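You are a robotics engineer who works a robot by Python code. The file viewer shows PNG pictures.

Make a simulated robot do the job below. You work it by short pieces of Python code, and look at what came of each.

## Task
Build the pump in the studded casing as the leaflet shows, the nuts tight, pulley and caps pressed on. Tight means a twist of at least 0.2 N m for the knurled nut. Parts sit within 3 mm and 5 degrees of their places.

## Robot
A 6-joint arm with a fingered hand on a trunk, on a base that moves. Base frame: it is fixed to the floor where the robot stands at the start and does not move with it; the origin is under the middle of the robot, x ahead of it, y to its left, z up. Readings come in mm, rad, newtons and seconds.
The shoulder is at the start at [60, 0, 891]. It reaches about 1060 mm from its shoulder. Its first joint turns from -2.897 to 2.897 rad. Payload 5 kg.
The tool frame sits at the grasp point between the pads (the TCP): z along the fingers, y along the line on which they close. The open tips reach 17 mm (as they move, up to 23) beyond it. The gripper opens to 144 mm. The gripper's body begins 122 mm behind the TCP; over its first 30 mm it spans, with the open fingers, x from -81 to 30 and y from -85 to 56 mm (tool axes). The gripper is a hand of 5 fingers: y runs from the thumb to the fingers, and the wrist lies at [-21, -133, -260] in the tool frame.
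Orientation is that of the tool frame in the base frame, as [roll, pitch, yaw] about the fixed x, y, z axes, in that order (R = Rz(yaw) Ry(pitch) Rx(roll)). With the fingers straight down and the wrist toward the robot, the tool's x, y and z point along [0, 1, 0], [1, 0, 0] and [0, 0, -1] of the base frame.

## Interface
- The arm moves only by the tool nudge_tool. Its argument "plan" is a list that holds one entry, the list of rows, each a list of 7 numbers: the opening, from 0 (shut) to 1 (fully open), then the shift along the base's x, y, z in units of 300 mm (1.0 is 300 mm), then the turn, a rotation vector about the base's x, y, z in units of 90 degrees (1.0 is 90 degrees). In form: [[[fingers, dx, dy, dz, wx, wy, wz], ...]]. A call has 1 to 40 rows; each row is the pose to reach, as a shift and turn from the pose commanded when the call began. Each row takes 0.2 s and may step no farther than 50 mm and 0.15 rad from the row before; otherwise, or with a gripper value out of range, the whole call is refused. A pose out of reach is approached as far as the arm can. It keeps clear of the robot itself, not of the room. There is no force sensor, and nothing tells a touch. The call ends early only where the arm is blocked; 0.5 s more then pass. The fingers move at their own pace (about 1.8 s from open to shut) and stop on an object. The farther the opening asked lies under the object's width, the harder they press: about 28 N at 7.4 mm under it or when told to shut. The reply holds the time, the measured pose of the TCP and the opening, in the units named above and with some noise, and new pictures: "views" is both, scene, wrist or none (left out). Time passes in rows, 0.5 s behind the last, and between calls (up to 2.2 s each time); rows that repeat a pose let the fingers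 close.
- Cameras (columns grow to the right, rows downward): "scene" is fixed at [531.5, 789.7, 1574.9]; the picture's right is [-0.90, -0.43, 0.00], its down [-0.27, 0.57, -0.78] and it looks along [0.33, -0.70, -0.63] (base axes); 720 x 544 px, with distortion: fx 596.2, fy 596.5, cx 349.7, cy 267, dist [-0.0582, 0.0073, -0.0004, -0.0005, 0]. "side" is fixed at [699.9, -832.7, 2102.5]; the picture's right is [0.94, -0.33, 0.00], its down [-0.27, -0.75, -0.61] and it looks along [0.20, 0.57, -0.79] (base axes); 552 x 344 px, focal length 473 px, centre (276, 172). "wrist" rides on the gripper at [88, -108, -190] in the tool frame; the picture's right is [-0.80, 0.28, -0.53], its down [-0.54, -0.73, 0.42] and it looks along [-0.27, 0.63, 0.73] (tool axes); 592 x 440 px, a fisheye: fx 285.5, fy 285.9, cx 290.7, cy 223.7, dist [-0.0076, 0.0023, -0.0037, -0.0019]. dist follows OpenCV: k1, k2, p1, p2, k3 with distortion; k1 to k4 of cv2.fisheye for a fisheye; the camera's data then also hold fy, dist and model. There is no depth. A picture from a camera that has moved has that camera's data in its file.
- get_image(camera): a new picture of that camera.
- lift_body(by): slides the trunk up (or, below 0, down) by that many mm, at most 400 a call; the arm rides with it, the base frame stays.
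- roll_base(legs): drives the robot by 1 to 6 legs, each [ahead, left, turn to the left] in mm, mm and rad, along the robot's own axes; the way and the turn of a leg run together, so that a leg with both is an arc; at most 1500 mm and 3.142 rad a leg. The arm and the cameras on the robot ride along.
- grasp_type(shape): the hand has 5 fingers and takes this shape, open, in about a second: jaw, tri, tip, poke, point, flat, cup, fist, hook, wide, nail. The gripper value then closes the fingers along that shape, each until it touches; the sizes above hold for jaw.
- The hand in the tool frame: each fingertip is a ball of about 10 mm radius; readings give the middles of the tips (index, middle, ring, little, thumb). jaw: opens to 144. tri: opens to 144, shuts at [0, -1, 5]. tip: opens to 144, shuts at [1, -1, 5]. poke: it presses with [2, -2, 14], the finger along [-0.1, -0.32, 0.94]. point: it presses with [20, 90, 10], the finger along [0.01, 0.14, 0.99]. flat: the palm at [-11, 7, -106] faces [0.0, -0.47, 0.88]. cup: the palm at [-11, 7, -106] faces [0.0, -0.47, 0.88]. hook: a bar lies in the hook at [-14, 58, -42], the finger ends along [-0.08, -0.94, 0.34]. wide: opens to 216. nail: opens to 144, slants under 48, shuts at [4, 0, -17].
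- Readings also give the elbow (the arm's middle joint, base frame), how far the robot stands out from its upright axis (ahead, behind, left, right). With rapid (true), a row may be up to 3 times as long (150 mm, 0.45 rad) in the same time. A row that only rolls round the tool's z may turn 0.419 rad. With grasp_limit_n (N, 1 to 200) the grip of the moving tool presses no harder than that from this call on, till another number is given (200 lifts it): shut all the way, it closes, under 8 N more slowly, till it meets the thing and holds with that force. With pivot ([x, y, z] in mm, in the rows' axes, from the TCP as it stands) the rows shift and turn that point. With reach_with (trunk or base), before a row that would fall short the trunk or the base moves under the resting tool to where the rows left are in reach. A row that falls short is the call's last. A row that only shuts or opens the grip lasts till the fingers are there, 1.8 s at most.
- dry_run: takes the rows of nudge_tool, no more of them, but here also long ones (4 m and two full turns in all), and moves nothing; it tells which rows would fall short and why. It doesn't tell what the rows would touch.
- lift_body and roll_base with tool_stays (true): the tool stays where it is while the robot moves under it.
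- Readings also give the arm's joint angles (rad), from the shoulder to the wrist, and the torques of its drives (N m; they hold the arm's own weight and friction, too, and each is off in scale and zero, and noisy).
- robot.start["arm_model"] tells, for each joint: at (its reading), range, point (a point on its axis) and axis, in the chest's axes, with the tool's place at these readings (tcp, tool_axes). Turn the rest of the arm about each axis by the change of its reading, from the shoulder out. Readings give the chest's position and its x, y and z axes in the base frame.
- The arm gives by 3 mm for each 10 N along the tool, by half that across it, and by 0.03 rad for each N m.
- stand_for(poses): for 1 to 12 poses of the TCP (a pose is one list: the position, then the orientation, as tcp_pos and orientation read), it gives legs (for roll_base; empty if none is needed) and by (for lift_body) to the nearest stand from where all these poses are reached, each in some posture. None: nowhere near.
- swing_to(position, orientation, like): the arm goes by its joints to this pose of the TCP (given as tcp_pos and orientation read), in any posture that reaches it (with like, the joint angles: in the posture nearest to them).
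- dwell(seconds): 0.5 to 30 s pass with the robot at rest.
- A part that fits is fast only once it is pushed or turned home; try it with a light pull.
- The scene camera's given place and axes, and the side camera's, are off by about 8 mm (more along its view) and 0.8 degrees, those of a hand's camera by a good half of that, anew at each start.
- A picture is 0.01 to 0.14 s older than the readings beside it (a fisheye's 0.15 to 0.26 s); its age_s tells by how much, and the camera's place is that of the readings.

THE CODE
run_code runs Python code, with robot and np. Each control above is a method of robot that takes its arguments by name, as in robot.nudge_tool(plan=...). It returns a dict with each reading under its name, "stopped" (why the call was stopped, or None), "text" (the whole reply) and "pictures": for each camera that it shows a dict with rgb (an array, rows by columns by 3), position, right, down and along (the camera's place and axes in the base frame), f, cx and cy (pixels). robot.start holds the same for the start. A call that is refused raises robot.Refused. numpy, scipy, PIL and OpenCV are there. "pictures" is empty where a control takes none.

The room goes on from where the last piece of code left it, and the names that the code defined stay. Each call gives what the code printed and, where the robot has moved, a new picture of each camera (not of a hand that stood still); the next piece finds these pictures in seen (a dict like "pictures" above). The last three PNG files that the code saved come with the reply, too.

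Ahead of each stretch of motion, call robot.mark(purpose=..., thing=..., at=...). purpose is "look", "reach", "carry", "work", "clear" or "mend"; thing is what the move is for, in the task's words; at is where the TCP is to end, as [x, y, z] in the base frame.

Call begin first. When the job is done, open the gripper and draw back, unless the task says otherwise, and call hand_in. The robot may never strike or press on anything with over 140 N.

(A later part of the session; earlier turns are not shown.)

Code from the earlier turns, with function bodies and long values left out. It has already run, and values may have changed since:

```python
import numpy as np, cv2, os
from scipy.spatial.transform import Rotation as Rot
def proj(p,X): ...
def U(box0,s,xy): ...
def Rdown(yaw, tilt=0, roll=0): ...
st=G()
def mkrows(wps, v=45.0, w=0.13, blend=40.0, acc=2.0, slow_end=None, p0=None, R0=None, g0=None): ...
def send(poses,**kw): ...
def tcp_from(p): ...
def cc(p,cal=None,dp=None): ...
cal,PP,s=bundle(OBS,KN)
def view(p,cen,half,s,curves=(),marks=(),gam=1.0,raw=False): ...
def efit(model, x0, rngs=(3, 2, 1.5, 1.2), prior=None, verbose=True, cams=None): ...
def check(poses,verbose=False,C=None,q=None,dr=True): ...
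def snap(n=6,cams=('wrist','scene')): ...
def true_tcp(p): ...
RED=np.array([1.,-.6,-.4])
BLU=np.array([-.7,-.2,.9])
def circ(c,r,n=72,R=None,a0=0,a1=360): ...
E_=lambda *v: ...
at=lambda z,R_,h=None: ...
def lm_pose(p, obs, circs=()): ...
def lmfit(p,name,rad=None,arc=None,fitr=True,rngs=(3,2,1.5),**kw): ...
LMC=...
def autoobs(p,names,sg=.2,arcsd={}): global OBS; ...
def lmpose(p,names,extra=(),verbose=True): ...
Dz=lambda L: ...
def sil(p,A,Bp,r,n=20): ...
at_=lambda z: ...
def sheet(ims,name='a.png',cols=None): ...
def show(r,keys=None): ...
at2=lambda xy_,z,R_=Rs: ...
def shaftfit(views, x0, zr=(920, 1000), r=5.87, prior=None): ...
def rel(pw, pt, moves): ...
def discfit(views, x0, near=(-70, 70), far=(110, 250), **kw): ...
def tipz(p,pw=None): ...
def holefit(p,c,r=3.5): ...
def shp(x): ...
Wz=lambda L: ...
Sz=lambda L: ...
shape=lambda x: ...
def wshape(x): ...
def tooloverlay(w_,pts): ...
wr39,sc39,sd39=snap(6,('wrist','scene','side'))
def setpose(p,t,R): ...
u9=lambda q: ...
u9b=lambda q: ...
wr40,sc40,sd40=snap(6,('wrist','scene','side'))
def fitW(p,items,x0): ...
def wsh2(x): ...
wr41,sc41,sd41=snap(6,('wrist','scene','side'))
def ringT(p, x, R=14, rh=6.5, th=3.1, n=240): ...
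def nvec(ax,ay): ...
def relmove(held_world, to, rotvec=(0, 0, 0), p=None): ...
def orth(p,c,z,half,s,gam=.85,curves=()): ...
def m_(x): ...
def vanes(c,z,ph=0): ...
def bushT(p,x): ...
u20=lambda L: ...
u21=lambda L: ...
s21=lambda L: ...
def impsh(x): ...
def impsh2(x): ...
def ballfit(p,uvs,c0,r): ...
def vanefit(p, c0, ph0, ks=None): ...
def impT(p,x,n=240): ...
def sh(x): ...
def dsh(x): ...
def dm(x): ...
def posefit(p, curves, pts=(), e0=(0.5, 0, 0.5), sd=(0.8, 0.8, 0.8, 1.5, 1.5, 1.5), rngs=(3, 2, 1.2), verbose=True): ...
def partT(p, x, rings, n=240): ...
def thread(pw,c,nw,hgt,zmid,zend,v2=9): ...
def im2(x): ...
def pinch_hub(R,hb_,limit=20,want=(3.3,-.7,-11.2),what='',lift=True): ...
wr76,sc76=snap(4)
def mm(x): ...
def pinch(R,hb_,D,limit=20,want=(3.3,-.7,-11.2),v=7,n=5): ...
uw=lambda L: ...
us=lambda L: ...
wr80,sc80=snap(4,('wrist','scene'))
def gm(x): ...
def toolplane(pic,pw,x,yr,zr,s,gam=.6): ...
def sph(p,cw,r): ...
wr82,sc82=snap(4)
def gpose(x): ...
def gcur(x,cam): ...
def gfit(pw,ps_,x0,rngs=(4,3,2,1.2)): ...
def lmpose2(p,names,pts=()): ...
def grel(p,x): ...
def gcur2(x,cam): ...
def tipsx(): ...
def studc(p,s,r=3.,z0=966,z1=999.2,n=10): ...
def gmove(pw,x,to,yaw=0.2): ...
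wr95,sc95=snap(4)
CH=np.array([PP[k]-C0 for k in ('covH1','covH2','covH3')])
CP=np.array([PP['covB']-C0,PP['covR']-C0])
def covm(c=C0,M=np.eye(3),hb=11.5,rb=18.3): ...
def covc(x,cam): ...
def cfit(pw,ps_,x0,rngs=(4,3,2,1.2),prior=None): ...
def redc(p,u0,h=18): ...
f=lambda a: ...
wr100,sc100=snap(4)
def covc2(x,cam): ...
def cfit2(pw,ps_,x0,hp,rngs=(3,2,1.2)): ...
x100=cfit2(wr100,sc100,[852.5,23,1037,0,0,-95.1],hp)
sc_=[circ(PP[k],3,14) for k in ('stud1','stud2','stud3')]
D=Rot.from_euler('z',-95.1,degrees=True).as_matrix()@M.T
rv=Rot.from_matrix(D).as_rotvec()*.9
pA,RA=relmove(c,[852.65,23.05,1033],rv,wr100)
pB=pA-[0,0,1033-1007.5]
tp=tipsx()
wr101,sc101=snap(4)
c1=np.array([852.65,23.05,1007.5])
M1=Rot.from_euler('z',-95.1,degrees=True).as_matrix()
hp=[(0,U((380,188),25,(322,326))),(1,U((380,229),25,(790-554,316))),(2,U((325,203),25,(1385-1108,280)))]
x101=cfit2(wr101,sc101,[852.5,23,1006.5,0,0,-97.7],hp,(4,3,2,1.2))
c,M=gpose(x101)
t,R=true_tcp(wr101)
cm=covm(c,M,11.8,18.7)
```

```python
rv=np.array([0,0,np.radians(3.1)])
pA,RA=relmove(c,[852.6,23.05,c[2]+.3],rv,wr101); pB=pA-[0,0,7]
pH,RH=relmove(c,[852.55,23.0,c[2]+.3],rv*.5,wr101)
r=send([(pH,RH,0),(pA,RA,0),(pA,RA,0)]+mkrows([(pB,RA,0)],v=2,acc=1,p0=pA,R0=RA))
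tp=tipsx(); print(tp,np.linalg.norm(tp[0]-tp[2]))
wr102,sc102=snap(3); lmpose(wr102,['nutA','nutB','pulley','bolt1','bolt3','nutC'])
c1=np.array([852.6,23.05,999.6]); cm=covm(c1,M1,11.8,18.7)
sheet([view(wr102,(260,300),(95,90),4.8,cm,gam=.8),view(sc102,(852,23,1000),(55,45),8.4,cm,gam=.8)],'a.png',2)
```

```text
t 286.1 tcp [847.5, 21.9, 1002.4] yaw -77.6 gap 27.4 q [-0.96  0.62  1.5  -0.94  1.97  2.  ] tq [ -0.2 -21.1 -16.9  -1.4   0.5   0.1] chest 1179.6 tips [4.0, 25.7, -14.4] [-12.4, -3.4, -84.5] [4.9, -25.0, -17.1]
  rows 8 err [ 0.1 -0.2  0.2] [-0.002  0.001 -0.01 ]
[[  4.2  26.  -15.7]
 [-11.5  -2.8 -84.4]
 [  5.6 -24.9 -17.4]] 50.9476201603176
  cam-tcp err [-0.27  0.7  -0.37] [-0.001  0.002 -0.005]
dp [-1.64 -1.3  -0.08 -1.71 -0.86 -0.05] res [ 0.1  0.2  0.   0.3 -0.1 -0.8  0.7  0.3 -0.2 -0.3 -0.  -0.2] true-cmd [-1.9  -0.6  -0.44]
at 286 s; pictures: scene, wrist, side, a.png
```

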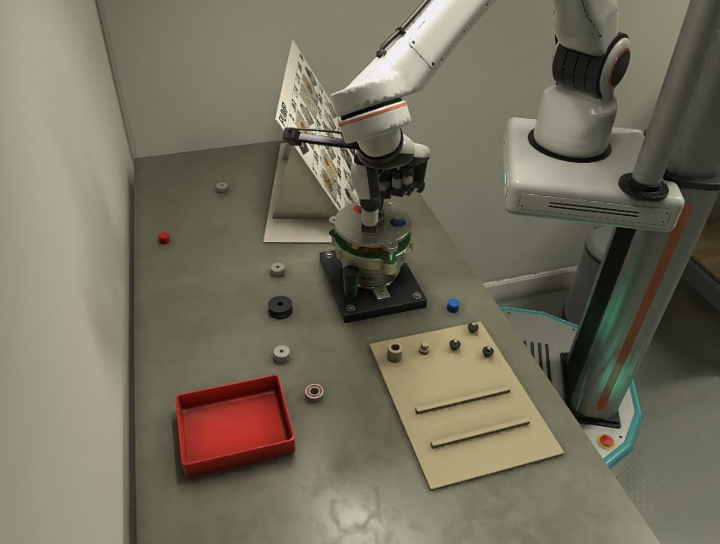

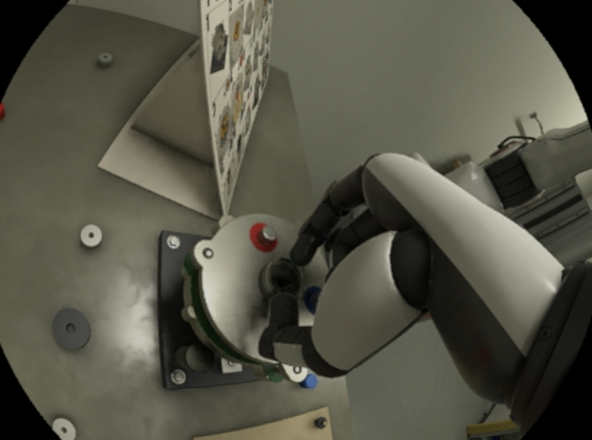

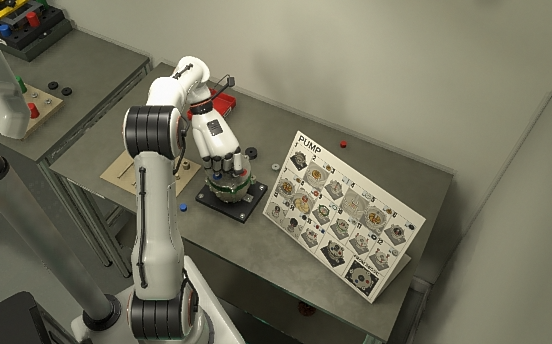

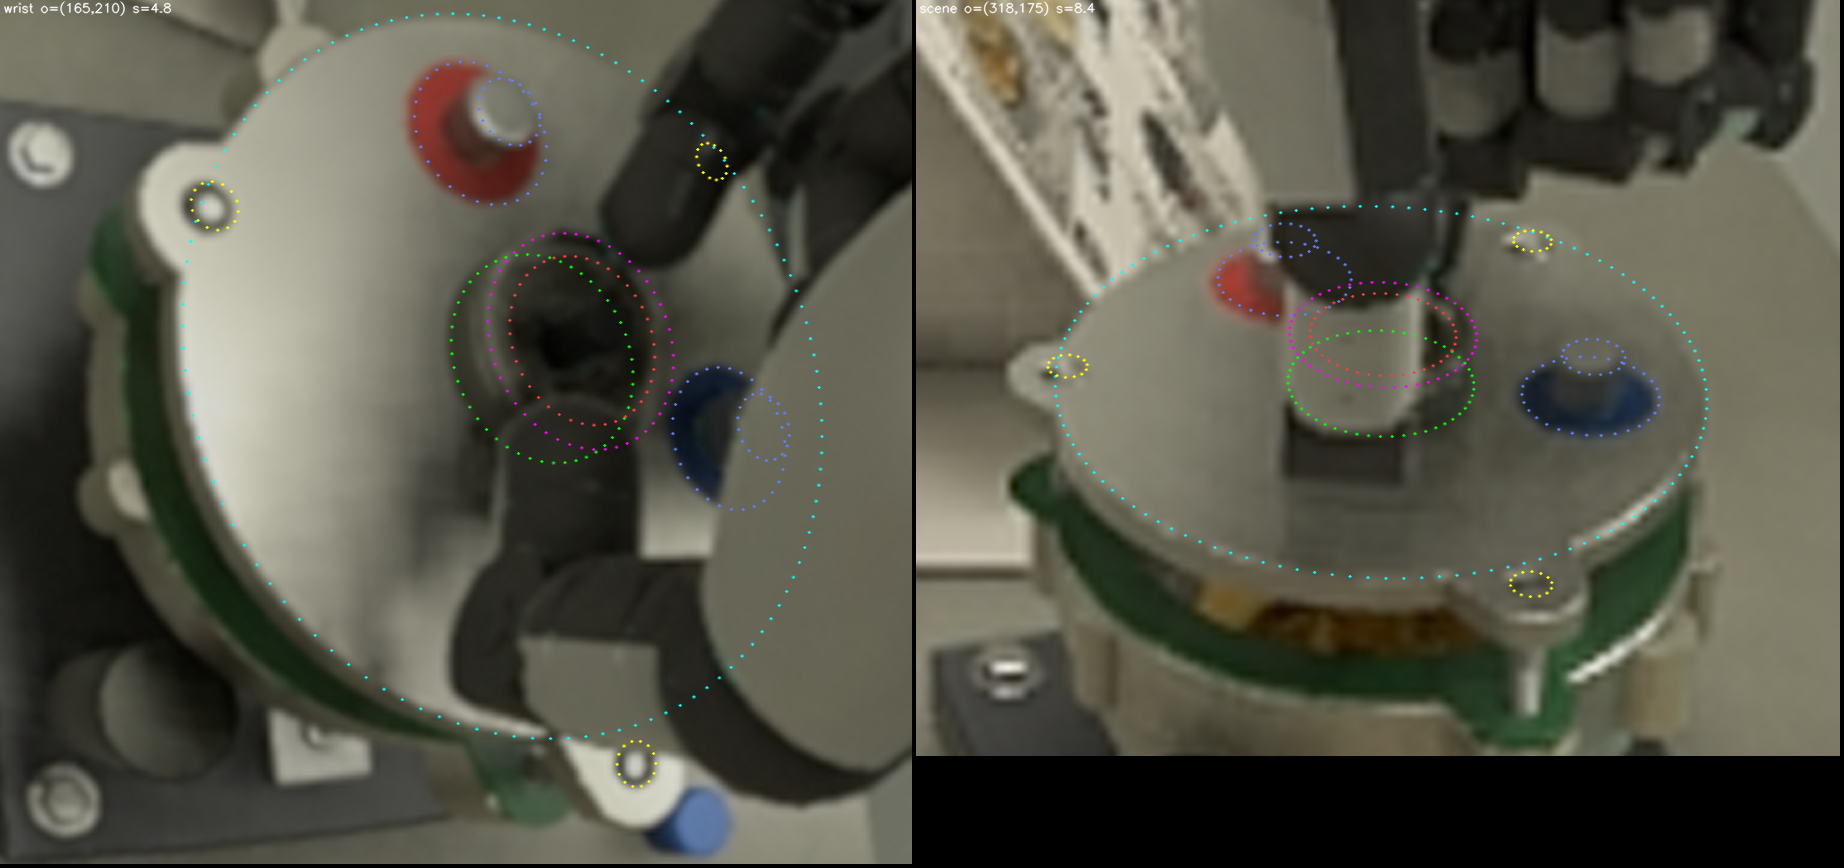

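```python
pL=st.p-[0,0,23]; Rr=st.R.copy()
r=send(mkrows([(pL,Rr,0)],v=5,acc=1.5))
if abs(r['tcp_pos'][2]-pL[2])<4:
    robot.mark(purpose="clear",thing="cover",at=list(pL+[0,0,55]))
    ps=[(pL,Rr,42)]*2+mkrows([(pL+[0,0,55],Rr,40)],v=22,acc=1.5,g0=42)
    r=send(ps)
wr103,sc103=snap(4); lmpose(wr103,['nutA','nutB','pulley','bolt1','bolt3','nutC'])
c1=np.array([852.7,23.05,976]); cm=covm(c1,M1,11.8,18.7)
sheet([view(wr103,c1,(80,75),5.7,cm,gam=.8),view(sc103,(852,23,985),(55,45),8.4,cm,gam=.8)],'a.png',2)
```

```text
t 288.0 tcp [848.2, 21.8, 984.9] yaw -77.2 gap 18.9 q [-0.96  0.65  1.51 -0.92  1.92  2.03] tq [ -1.7 -16.6 -14.4  -0.2  -0.4  -0.2] chest 1180.4 tips [3.8, 19.6, -18.2] [-12.4, -3.4, -84.5] [4.1, -13.4, -21.2]
  rows 7 err [ 0.8 -0.3  5.7] [-0.001 -0.003 -0.003]
  cam-tcp err [0.   0.35 6.72] [-0.    -0.002  0.   ]
dp [-0.62 -1.07 -0.16 -0.57 -0.57 -1.02] res [-0.1  1.8  0.1  0.3  0.1 -1.   0.4  0.2 -0.3 -1.1 -0.1 -0.1] true-cmd [-0.62 -0.71  6.56]
at 288 s; pictures: scene, wrist, side, a.png
```

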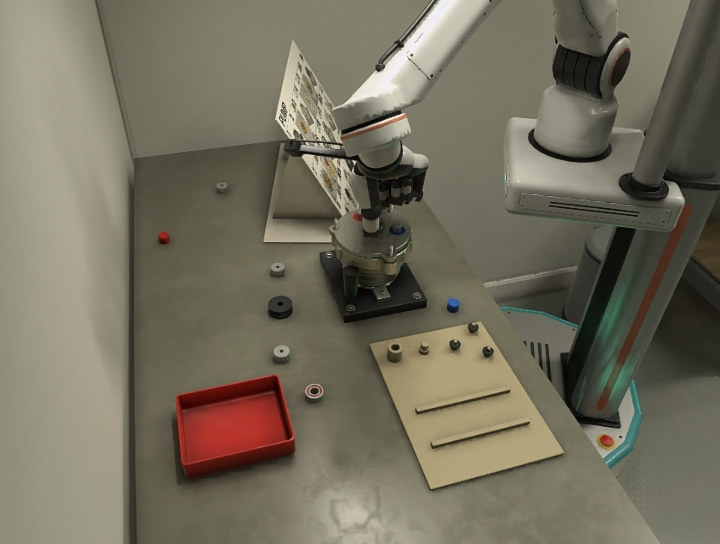

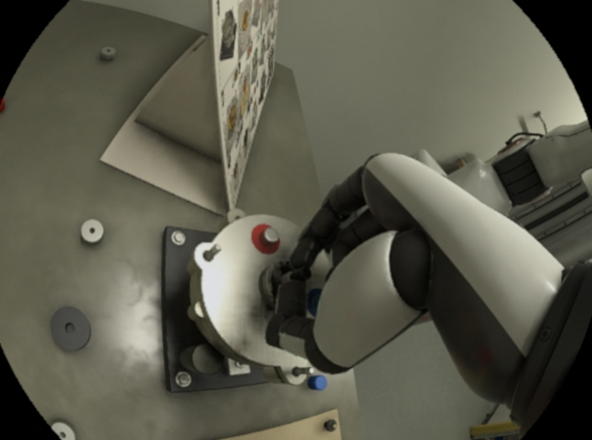

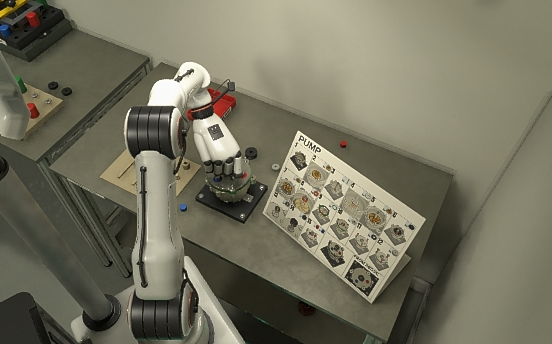

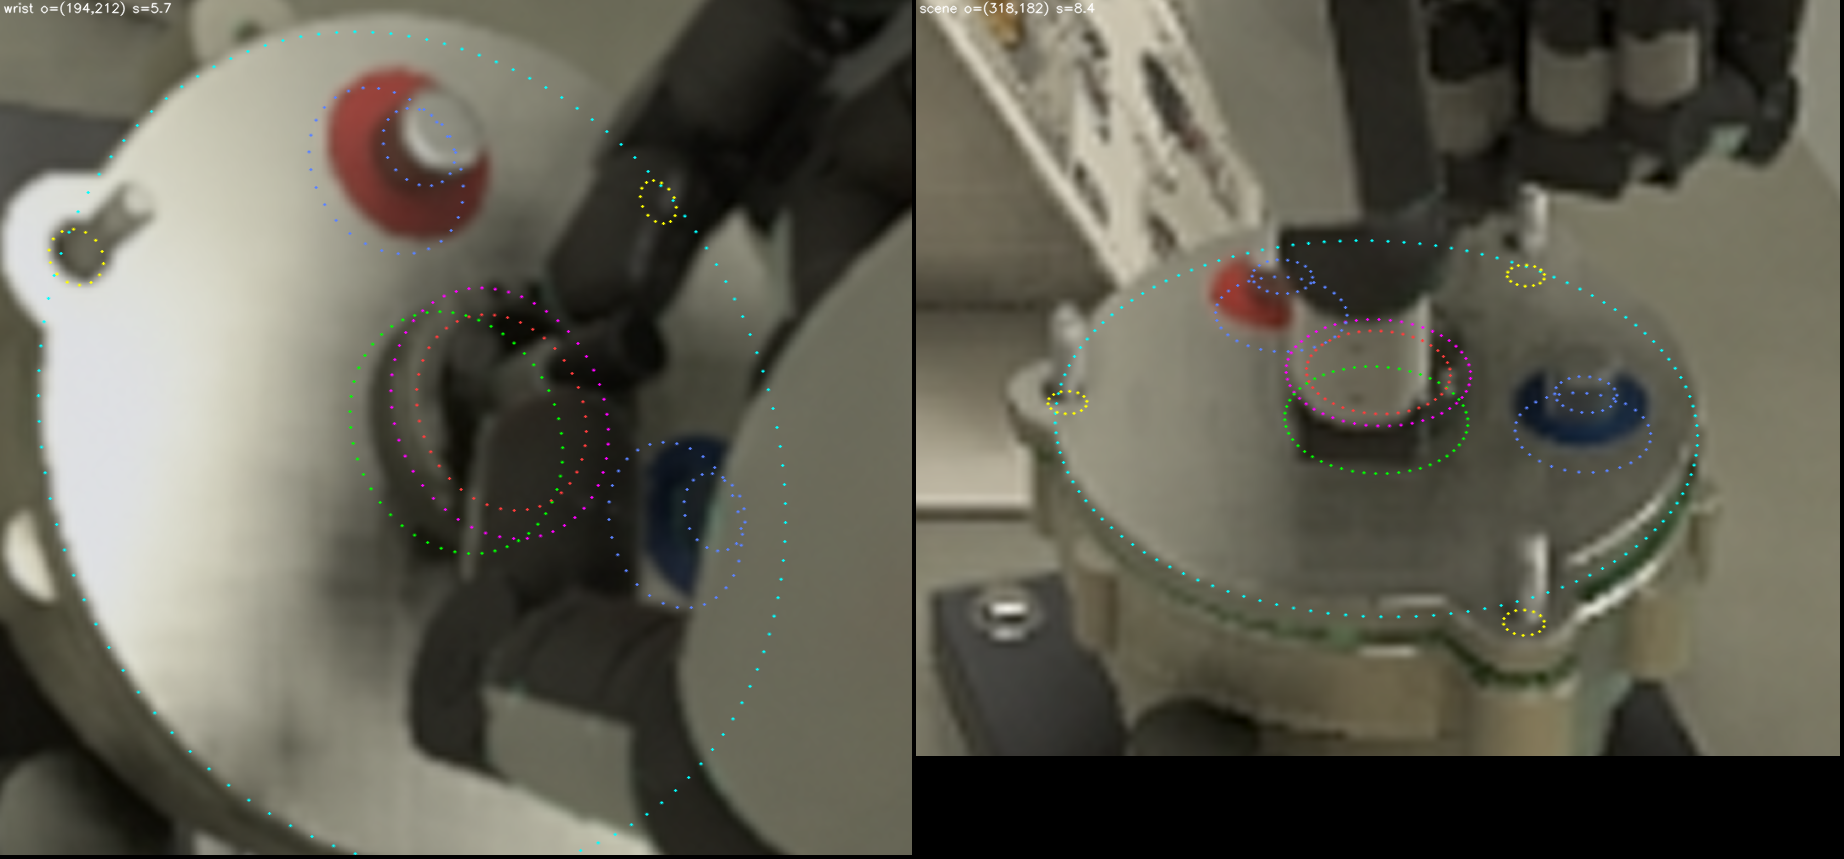

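```python
robot.mark(purpose="mend",thing="cover",at=list(pL+[0,0,40]))
ps=[(pL+[0,0,4],Rr,26),(pL+[0,0,7],Rr,30)]+mkrows([(pL+[0,0,52],Rr,30)],v=16,acc=1.5,g0=30,p0=pL+[0,0,7])
r=send(ps)
wr104,sc104=snap(4); lmpose(wr104,['nutA','nutB','pulley','bolt3','nutC'])
sheet([view(wr104,c1,(80,75),5.7,cm,gam=.8),view(sc104,(852,23,985),(55,45),8.4,cm,gam=.8)],'a.png',2)
```

```text
t 289.7 tcp [846.6, 21.9, 1031.4] yaw -77.0 gap 31.3 q [-0.96  0.58  1.48 -0.99  2.04  1.94] tq [  0.3 -18.9 -16.5  -1.    0.6   0. ] chest 1180.2 tips [3.3, 26.4, -16.6] [-12.0, -5.4, -66.8] [2.5, -27.1, -17.5]
  rows 7 err [-0.8 -0.2  0.2] [0.    0.002 0.001]
  cam-tcp err [-0.1   0.47  0.6 ] [0.001 0.002 0.001]
dp [-0.84 -0.63 -2.43 -2.35  1.6   1.65] res [ 0.3  0.   0.1  0.6 -0.  -0.4 -0.1 -0.  -0.  -0. ] true-cmd [-0.94 -0.16 -1.83]
at 290 s; pictures: scene, wrist, side, a.png
```

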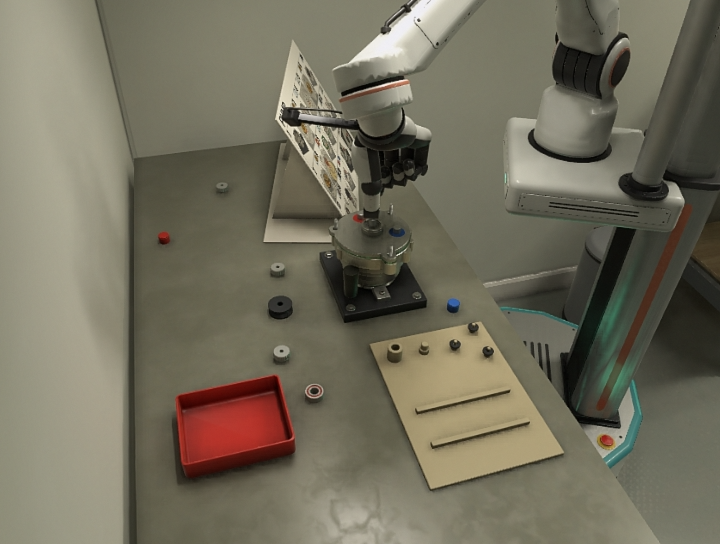

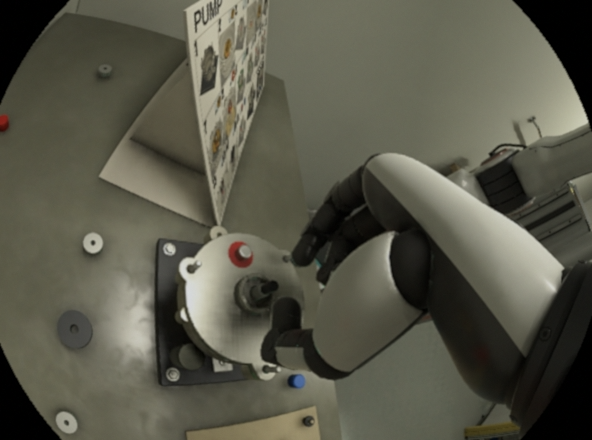

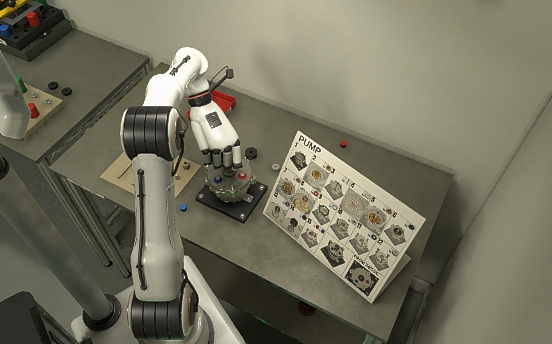

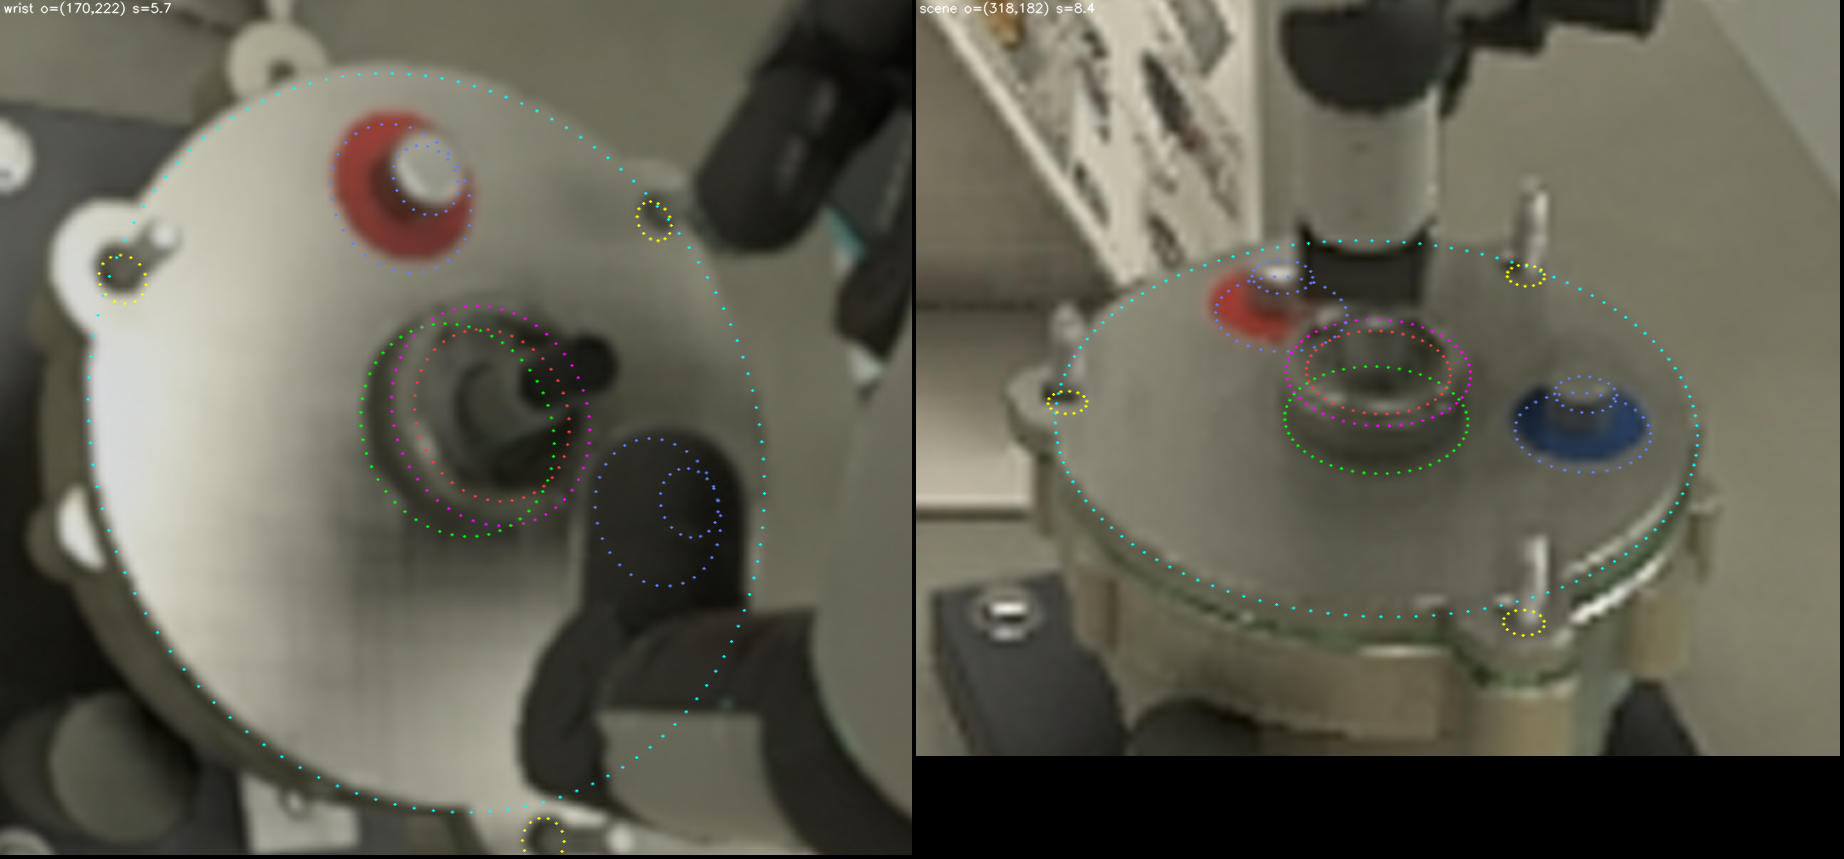

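```python
wr104.pop('dp',None); print(Rot.from_matrix(tcp_from(wr104)[1]@st.R.T).as_rotvec())
lmpose(wr104,['nutA','nutB','pulley','bolt1','bolt3','nutC'])
def covc3(x,cam):
    c,M=gpose(x); f=lambda v:c+M@np.array(v,float)
    if cam=='w': return [dict(P=circ(c,66,20,M,20,95)),dict(P=circ(c,66,26,M,130,200)),dict(P=circ(f(CP[1]),14,24,M,30,250),wv=RED),dict(P=circ(f(CH[2]),10.9,12,M,60,175))]
    return [dict(P=circ(f(CP[1]),14,14,M,80,230),wv=RED),dict(P=circ(f(CP[0]),14,24,M,60,310),wv=BLU)]
x104=efit(lambda x:[dict(p=wr104,**d) for d in covc3(x,'w')]+[dict(p=sc104,**d) for d in covc3(x,'s')],[852.7,23,978,0,0,-95.1],(3,2,1.2),prior=[1,1,5,3,3,1])
c2=np.array([852.9,23.05,978.3]); cm=covm(c2,M1,11.8,18.7)
sheet([view(sc104,(852,23,980),(50,36),13,[cm[0],cm[4],cm[5],circ([852.9,23.05,970],66,160)],gam=.8),view(sc100,(852,23,1035),(50,30),13,gam=.8)],'a.png',1)
```

```text
[0.    0.002 0.001]
dp [-1.15 -0.51 -2.78 -2.55  0.82  1.29] res [ 0.2 -0.  -0.   0.5 -0.1 -0.5  0.6  0.4 -0.1 -0.1 -0.1 -0.1] true-cmd [-1.25 -0.04 -2.18]
fit [853.62  23.02 978.8    1.18   0.44 -95.71] +- [0.16 0.35 0.55 0.51 0.51 0.32] n [20, 26, 24, 9, 14, 24] med 0.181
at 290 s; pictures: a.png
```

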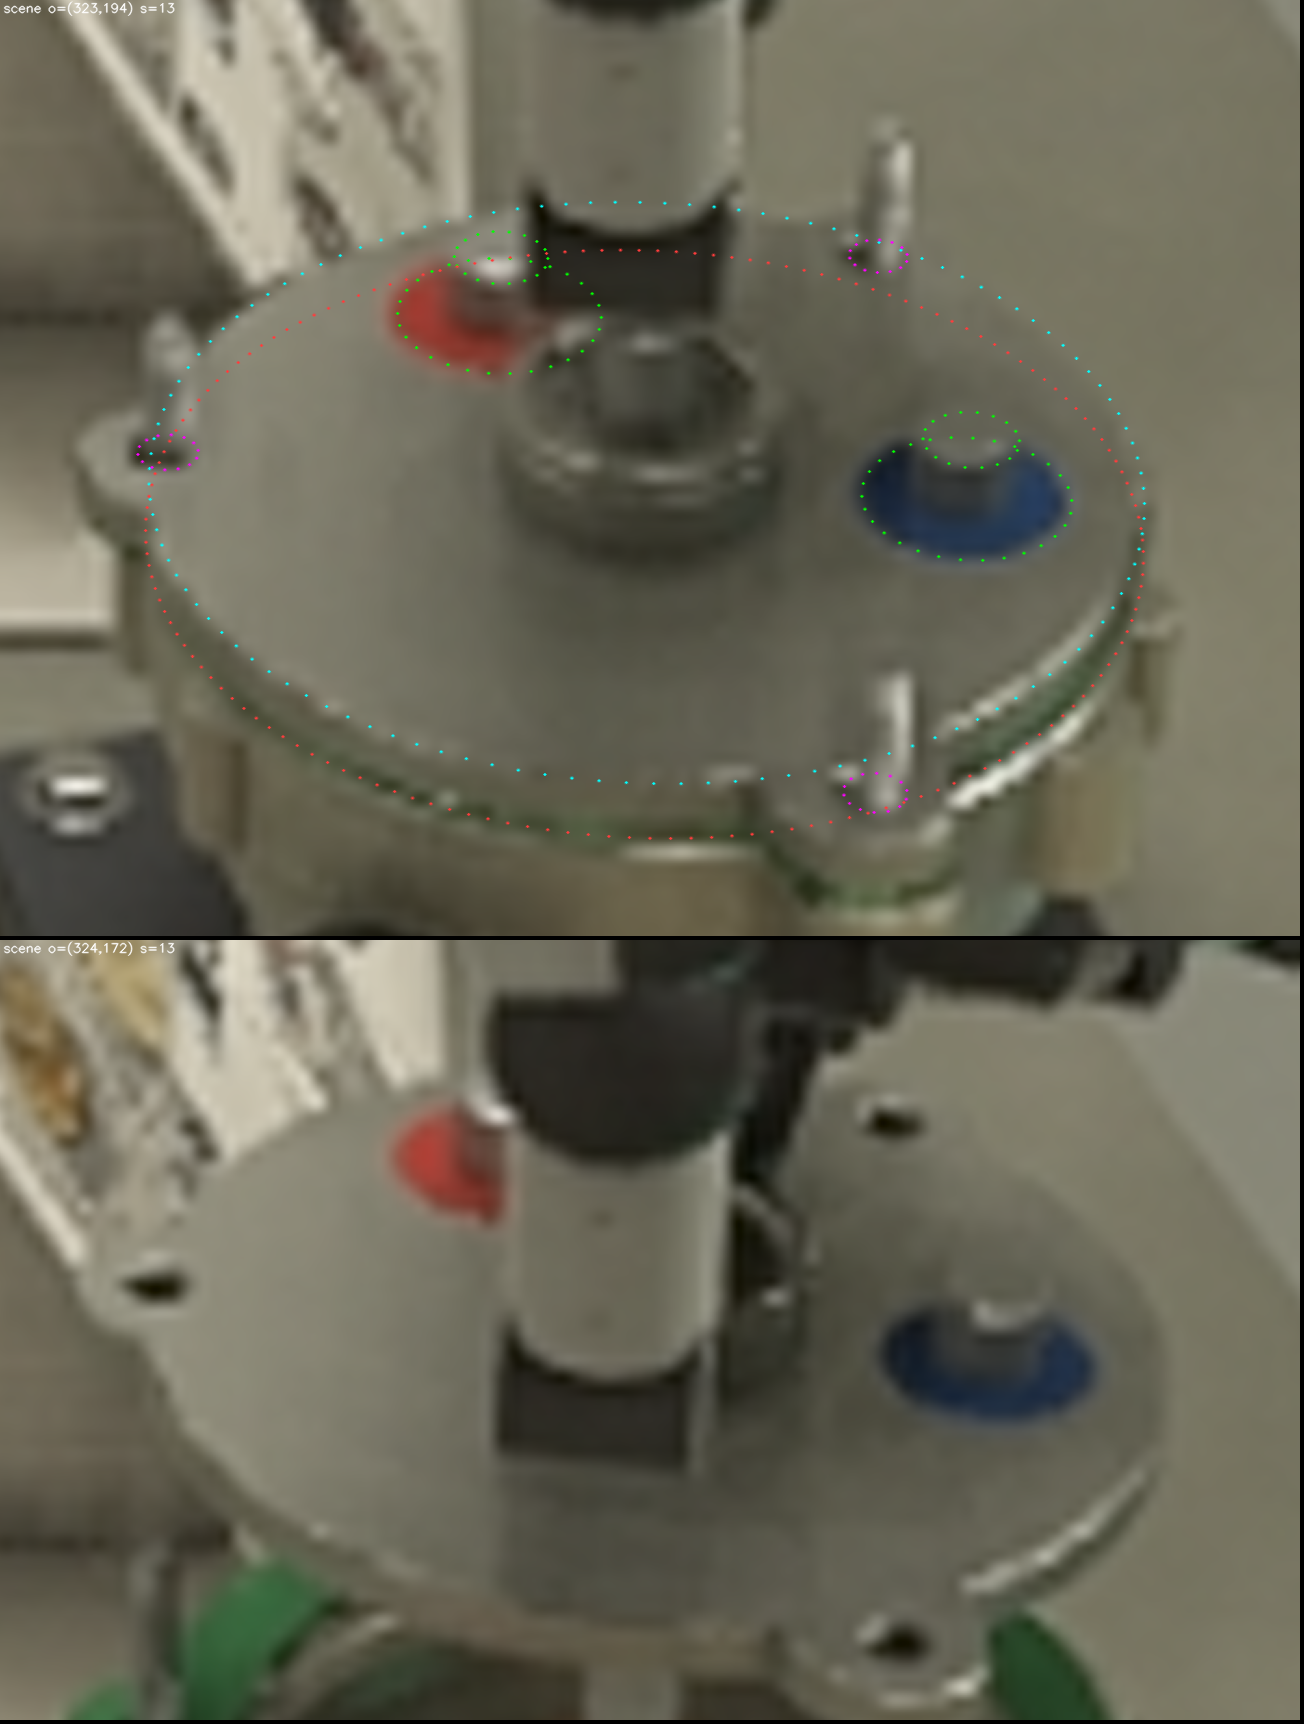

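```python
BW=[np.array([661.7,117.1,877.8]),np.array([646.6,66.2,877.8]),np.array([609.4,108.2,877.8])]
names=[k for k in globals() if k.startswith('wr') and isinstance(globals()[k],dict) and 'rgb' in globals()[k]]
for b in BW+[np.array([703.7,145.05,878])]:
    L=[]
    for k in names:
        p=globals()[k]; uv=proj(cc(p),b)[0]; v=np.array(p['position'])-b; d=np.linalg.norm(v)
        if 20<uv[0]<570 and 20<uv[1]<425 and d<260: L.append((round(d),k,int(np.degrees(np.arcsin(v[2]/d))),uv.round(0).tolist(),'dp' in p))
    L.sort(key=lambda l:l[0]); print(b,L[:12])
```

```text
[661.7 117.1 877.8] [(199, 'wr41', 25, [255.0, 306.0], False), (200, 'wr42', 25, [256.0, 306.0], False), (219, 'wr39', 33, [229.0, 305.0], True), (219, 'wr40', 33, [228.0, 304.0], True), (235, 'wr43', 43, [209.0, 306.0], False), (245, 'wr31', 51, [310.0, 339.0], False), (245, 'wr32', 51, [308.0, 340.0], False), (245, 'wr35', 53, [307.0, 339.0], True), (253, 'wr33', 53, [299.0, 342.0], False), (253, 'wr34', 53, [298.0, 342.0], True), (254, 'wr36', 55, [297.0, 355.0], False), (254, 'wr37', 55, [297.0, 355.0], False)]
[646.6  66.2 877.8] [(179, 'wr41', 28, [224.0, 371.0], False), (179, 'wr42', 28, [225.0, 372.0], False), (194, 'wr77', 69, [56.0, 423.0], False), (199, 'wr39', 37, [195.0, 362.0], True), (199, 'wr40', 37, [195.0, 361.0], True), (206, 'wr76', 71, [59.0, 417.0], True), (220, 'wr43', 47, [180.0, 361.0], False)]
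[609.4 108.2 877.8] [(154, 'wr41', 34, [216.0, 287.0], False), (154, 'wr42', 33, [216.0, 288.0], False), (177, 'wr39', 42, [185.0, 285.0], True), (177, 'wr40', 42, [185.0, 284.0], True), (200, 'wr43', 54, [158.0, 292.0], False), (245, 'wr32', 51, [315.0, 400.0], False), (246, 'wr31', 51, [316.0, 399.0], False), (247, 'wr35', 52, [311.0, 399.0], True), (254, 'wr33', 53, [306.0, 401.0], False), (254, 'wr34', 53, [304.0, 400.0], True), (259, 'wr36', 54, [301.0, 413.0], False), (259, 'wr37', 54, [301.0, 413.0], False)]
[703.7  145.05 878.  ] [(240, 'wr35', 54, [283.0, 286.0], True), (242, 'wr31', 52, [285.0, 287.0], False), (242, 'wr32', 52, [283.0, 287.0], False), (244, 'wr41', 20, [282.0, 293.0], False), (244, 'wr42', 20, [283.0, 293.0], False), (247, 'wr36', 58, [274.0, 304.0], False), (247, 'wr37', 58, [274.0, 304.0], False), (250, 'wr33', 54, [275.0, 292.0], False), (250, 'wr34', 54, [274.0, 291.0], True)]
at 290 s; pictures: none, as the robot has not moved
```

```python
def wm(b,rs=6.0): return [circ(b,9,36),circ(b-[0,0,2.5],9,36),circ([b[0],b[1],866],rs,24),circ([b[0],b[1],883],3,12)]
pe=np.array([703.7,145.05,877.8])
ims=[view(wr39,BW[2],22,13,wm(BW[2]),gam=.7),view(wr41,BW[2],24,12,gam=.7),view(wr40,BW[0],18,16,wm(BW[0]),gam=.7),view(wr76,BW[1],20,14,wm(BW[1]),gam=.7),
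     view(sc104,BW[2],12,24,wm(BW[2]),gam=.7),view(sc104,pe,12,24,wm(pe),gam=.7),view(wr95,pe,14,20,wm(pe),gam=.7),view(wr82,pe,14,20,wm(pe),gam=.7),view(wr80,BW[0],14,20,wm(BW[0]),gam=.7)]
sheet(ims,'a.png',3)
```

```text
at 290 s; pictures: a.png
```

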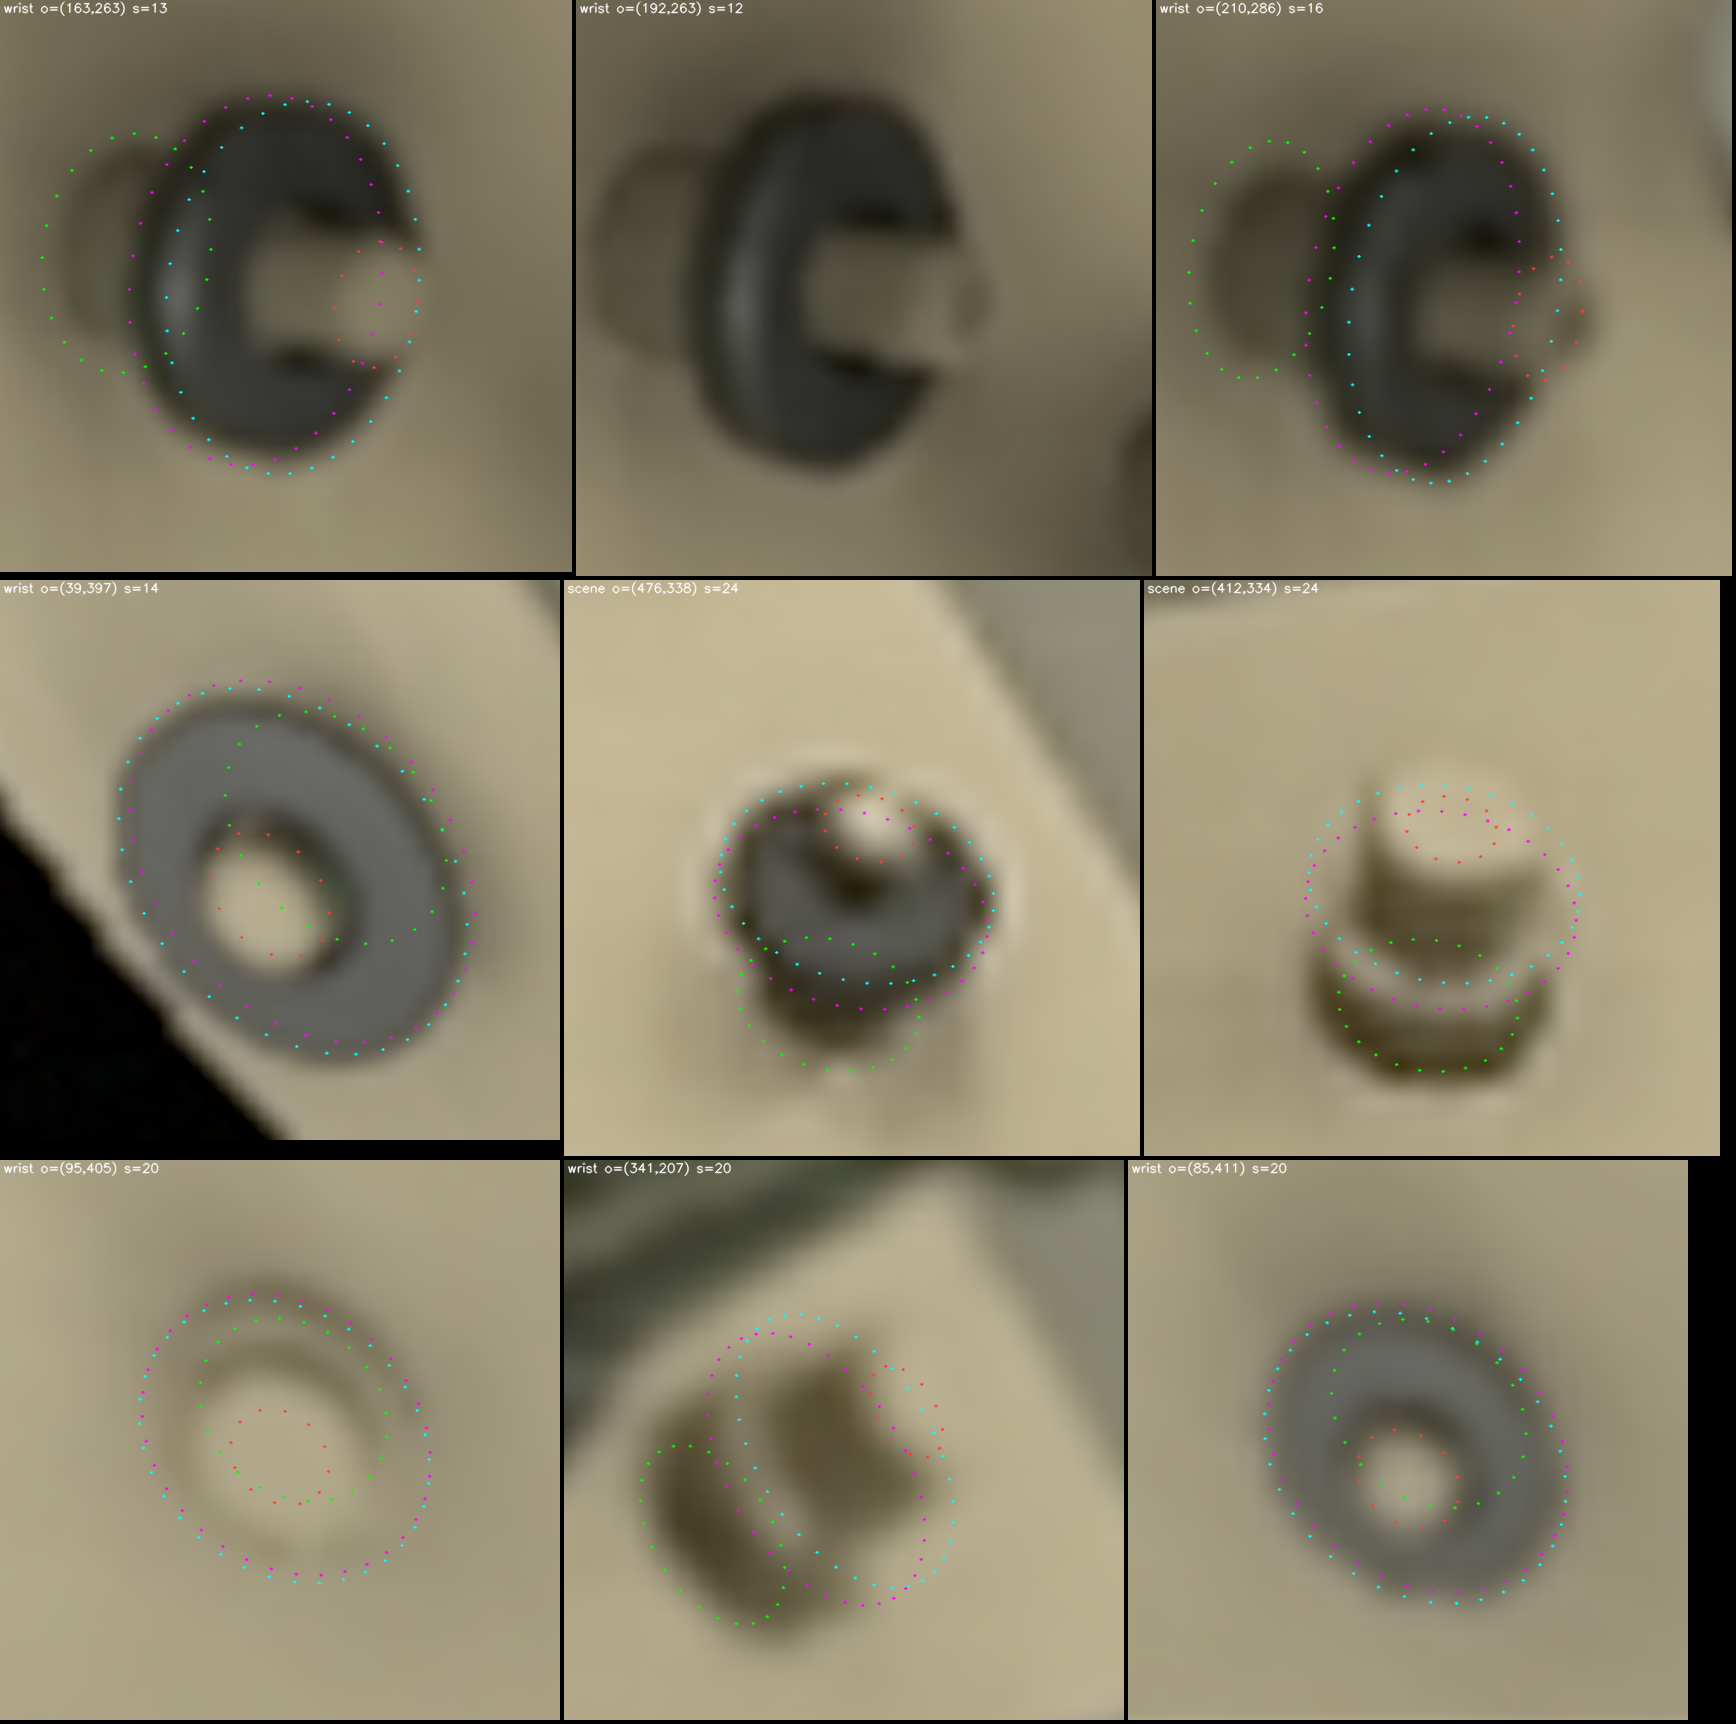

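```python
Rg=Rdown(-45); b=BW[0]
pg=np.r_[b[:2],874.0-5.9]-Rg@np.array([3.8,-.7,0])
ph=pg+[0,0,17]
robot.mark(purpose="reach",thing="black washer",at=list(pg))
ps=mkrows([((770,70,1036),Rdown(-62),26),(ph+[8,-4,70],Rg,25),(ph,Rg,25)],v=42,blend=[50,30],slow_end=(12,10))
check(ps); print(np.array([p for p,_,_ in ps]).round(0).tolist())
r=send(ps+[ps[-1]],grasp_limit_n=20)
print(tipsx())
wr105,sc105=snap(5)
sheet([view(wr105,b,(60,55),8,wm(b),gam=.7),view(sc105,b+[0,0,10],(35,32),12,wm(b),gam=.7)],'a.png',2)
```

```text
n 12 min clear [260 117 256] max dq 0.08 min|q6| 1.64 q end [-1.39  0.82  0.    1.5  -0.9   1.64  2.14]
every row is in reach
[[839.0, 27.0, 1032.0], [815.0, 42.0, 1033.0], [782.0, 62.0, 1031.0], [750.0, 77.0, 1018.0], [720.0, 89.0, 997.0], [691.0, 101.0, 974.0], [669.0, 109.0, 946.0], [664.0, 112.0, 921.0], [662.0, 113.0, 905.0], [661.0, 113.0, 894.0], [660.0, 114.0, 887.0], [660.0, 114.0, 885.0]]
t 293.0 tcp [659.9, 113.3, 884.8] yaw -45.2 gap 25.0 q [-1.39  0.82  1.5  -0.9   1.64  2.15] tq [ -0.1 -20.3 -14.6  -1.    0.7  -0. ] chest 1181.7 tips [4.2, 23.1, -16.1] [-11.9, -5.9, -67.1] [3.6, -23.8, -17.5]
  rows 13 err [ 0.4 -0.6 -0.3] [ 0.    -0.003 -0.003]
[[  3.9  23.6 -15.9]
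 [-11.6  -6.1 -66.9]
 [  3.2 -23.8 -17.9]]
  cam-tcp err [-0.05  0.93  1.46] [-0.002 -0.    -0.   ]
at 293 s; pictures: scene, wrist, side, a.png
```

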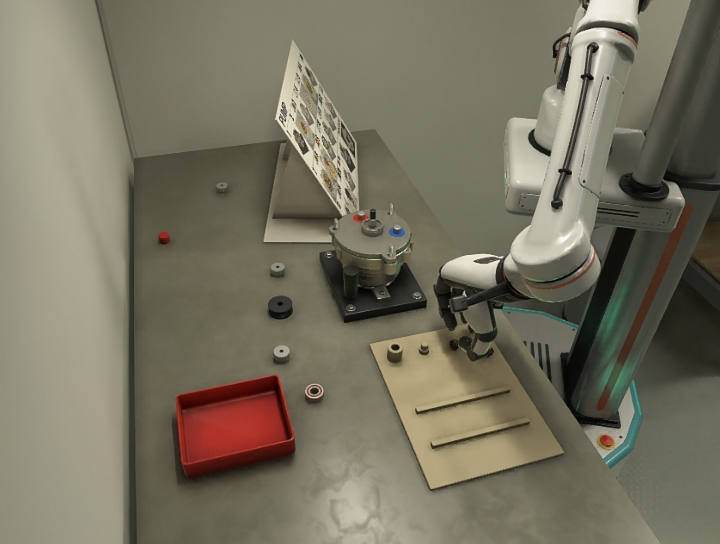

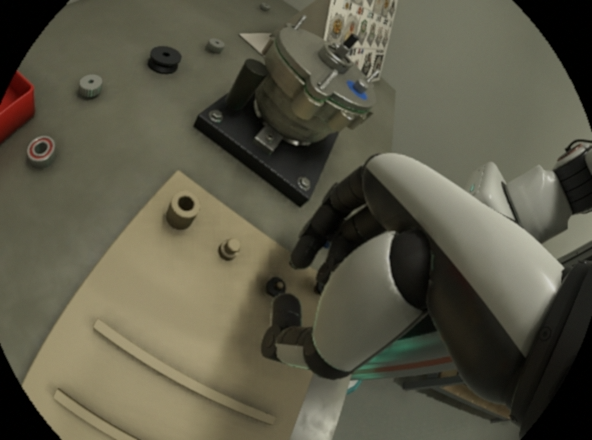

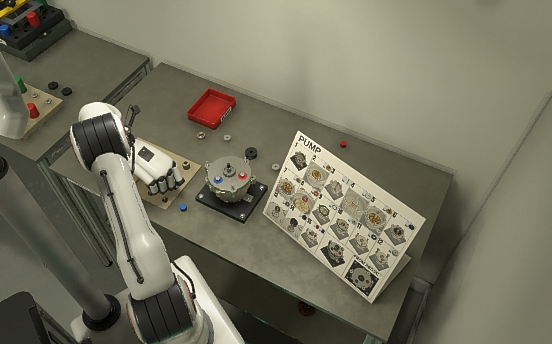

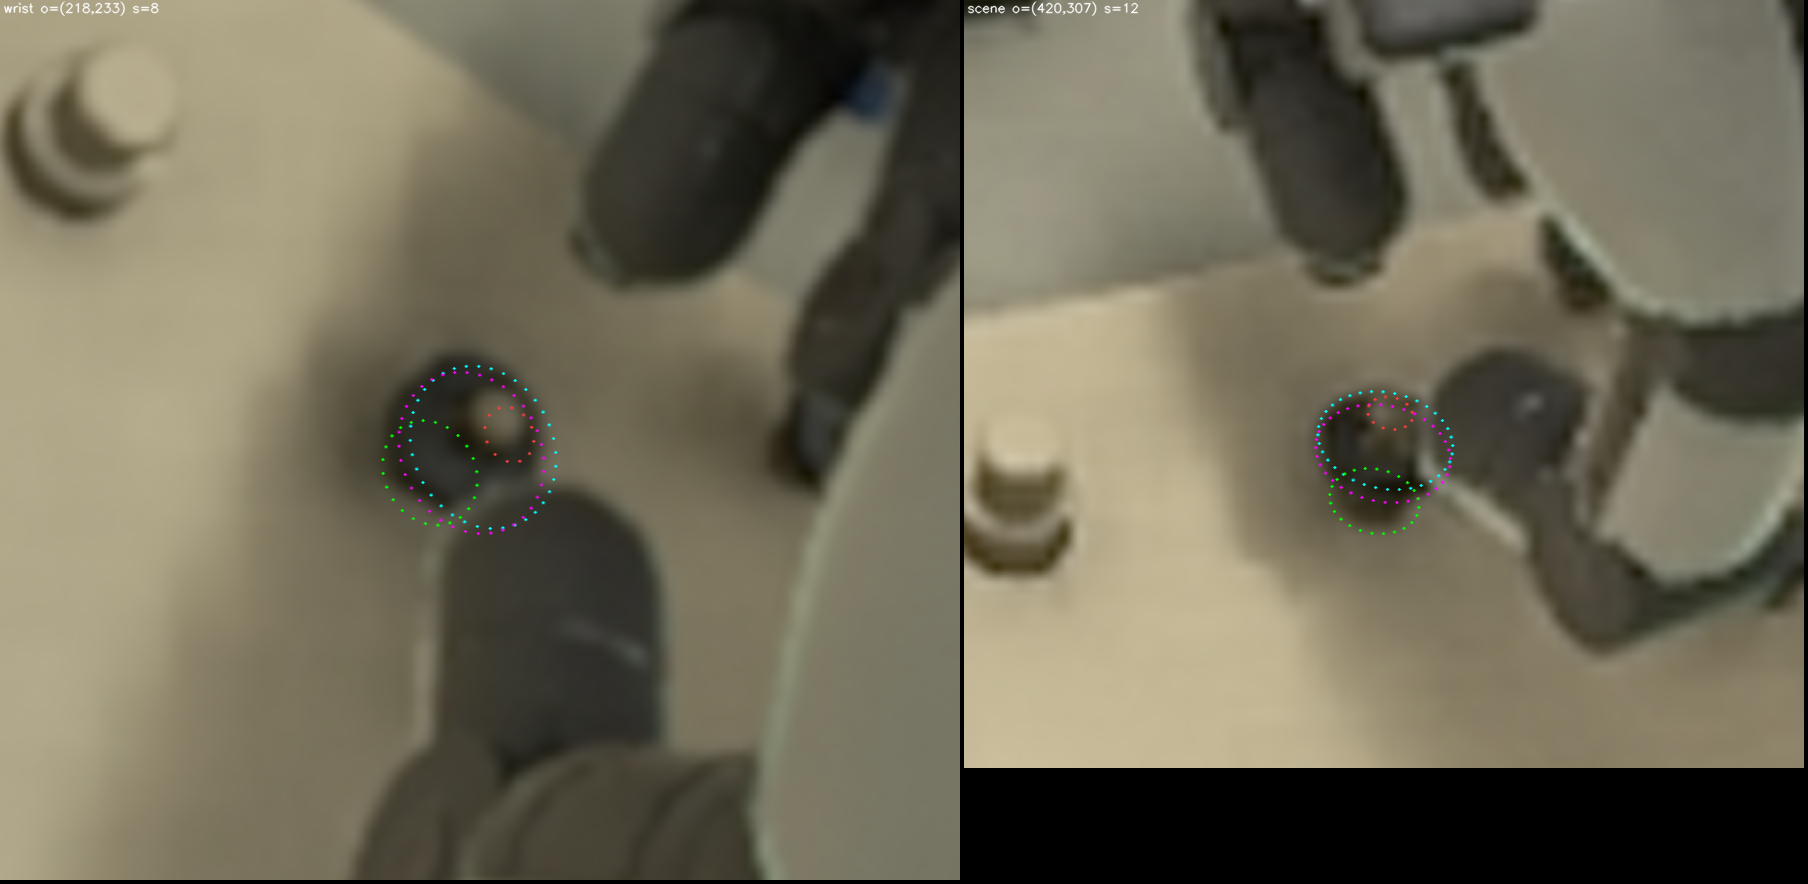

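```python
PP['wpeg']=np.array([703.7,145.05,883.]); LMC['wpeg']=(5.7,); LMC['holder']=(10.,)
print(LMC)
lmpose(wr105,['nutA','pulley','bear','bolt2','bolt3'])
t,R=true_tcp(wr105); print(R.T@(b-t))
cv=[circ(PP['wpeg'],5.8,30),circ([703.7,145.05,866],8,30),circ(PP['holder'],10.3,30),circ(PP['holder'],6.3,30)]
sheet([view(wr105,b,(22,22),18,wm(b,5),gam=.6),view(wr105,(205,228),(45,38),10,cv,gam=.8)],'a.png',2)
```

```text
{'nutA': (12.75, None), 'nutB': (12.7, None), 'pulley': (20.85, None), 'washer': (13.98, None), 'orange': (12.5, None), 'bolt2': (8.1, None), 'bolt3': (8.08, None), 'post': (13.5, (100, 330)), 'hole': (23.95, None), 'cone': (35.6, (60, 300)), 'bear': (13.5, None), 'blue': (10.5, (90, 270)), 'bolt4': (8.08, None), 'bolt1': (8.08, None), 'nutC': (12.75, None), 'wpeg': (5.7,), 'holder': (10.0,)}
dp [-0.35 -0.71 -2.12  1.23 -0.29 -5.73] res [-0.3  0.4 -0.1 -0.3  0.5 -0.2 -0.2  1.1  0.8 -0. ] true-cmd [-0.4   0.21 -0.66]
[ 3.926 -0.298  6.645]
at 293 s; pictures: a.png
```

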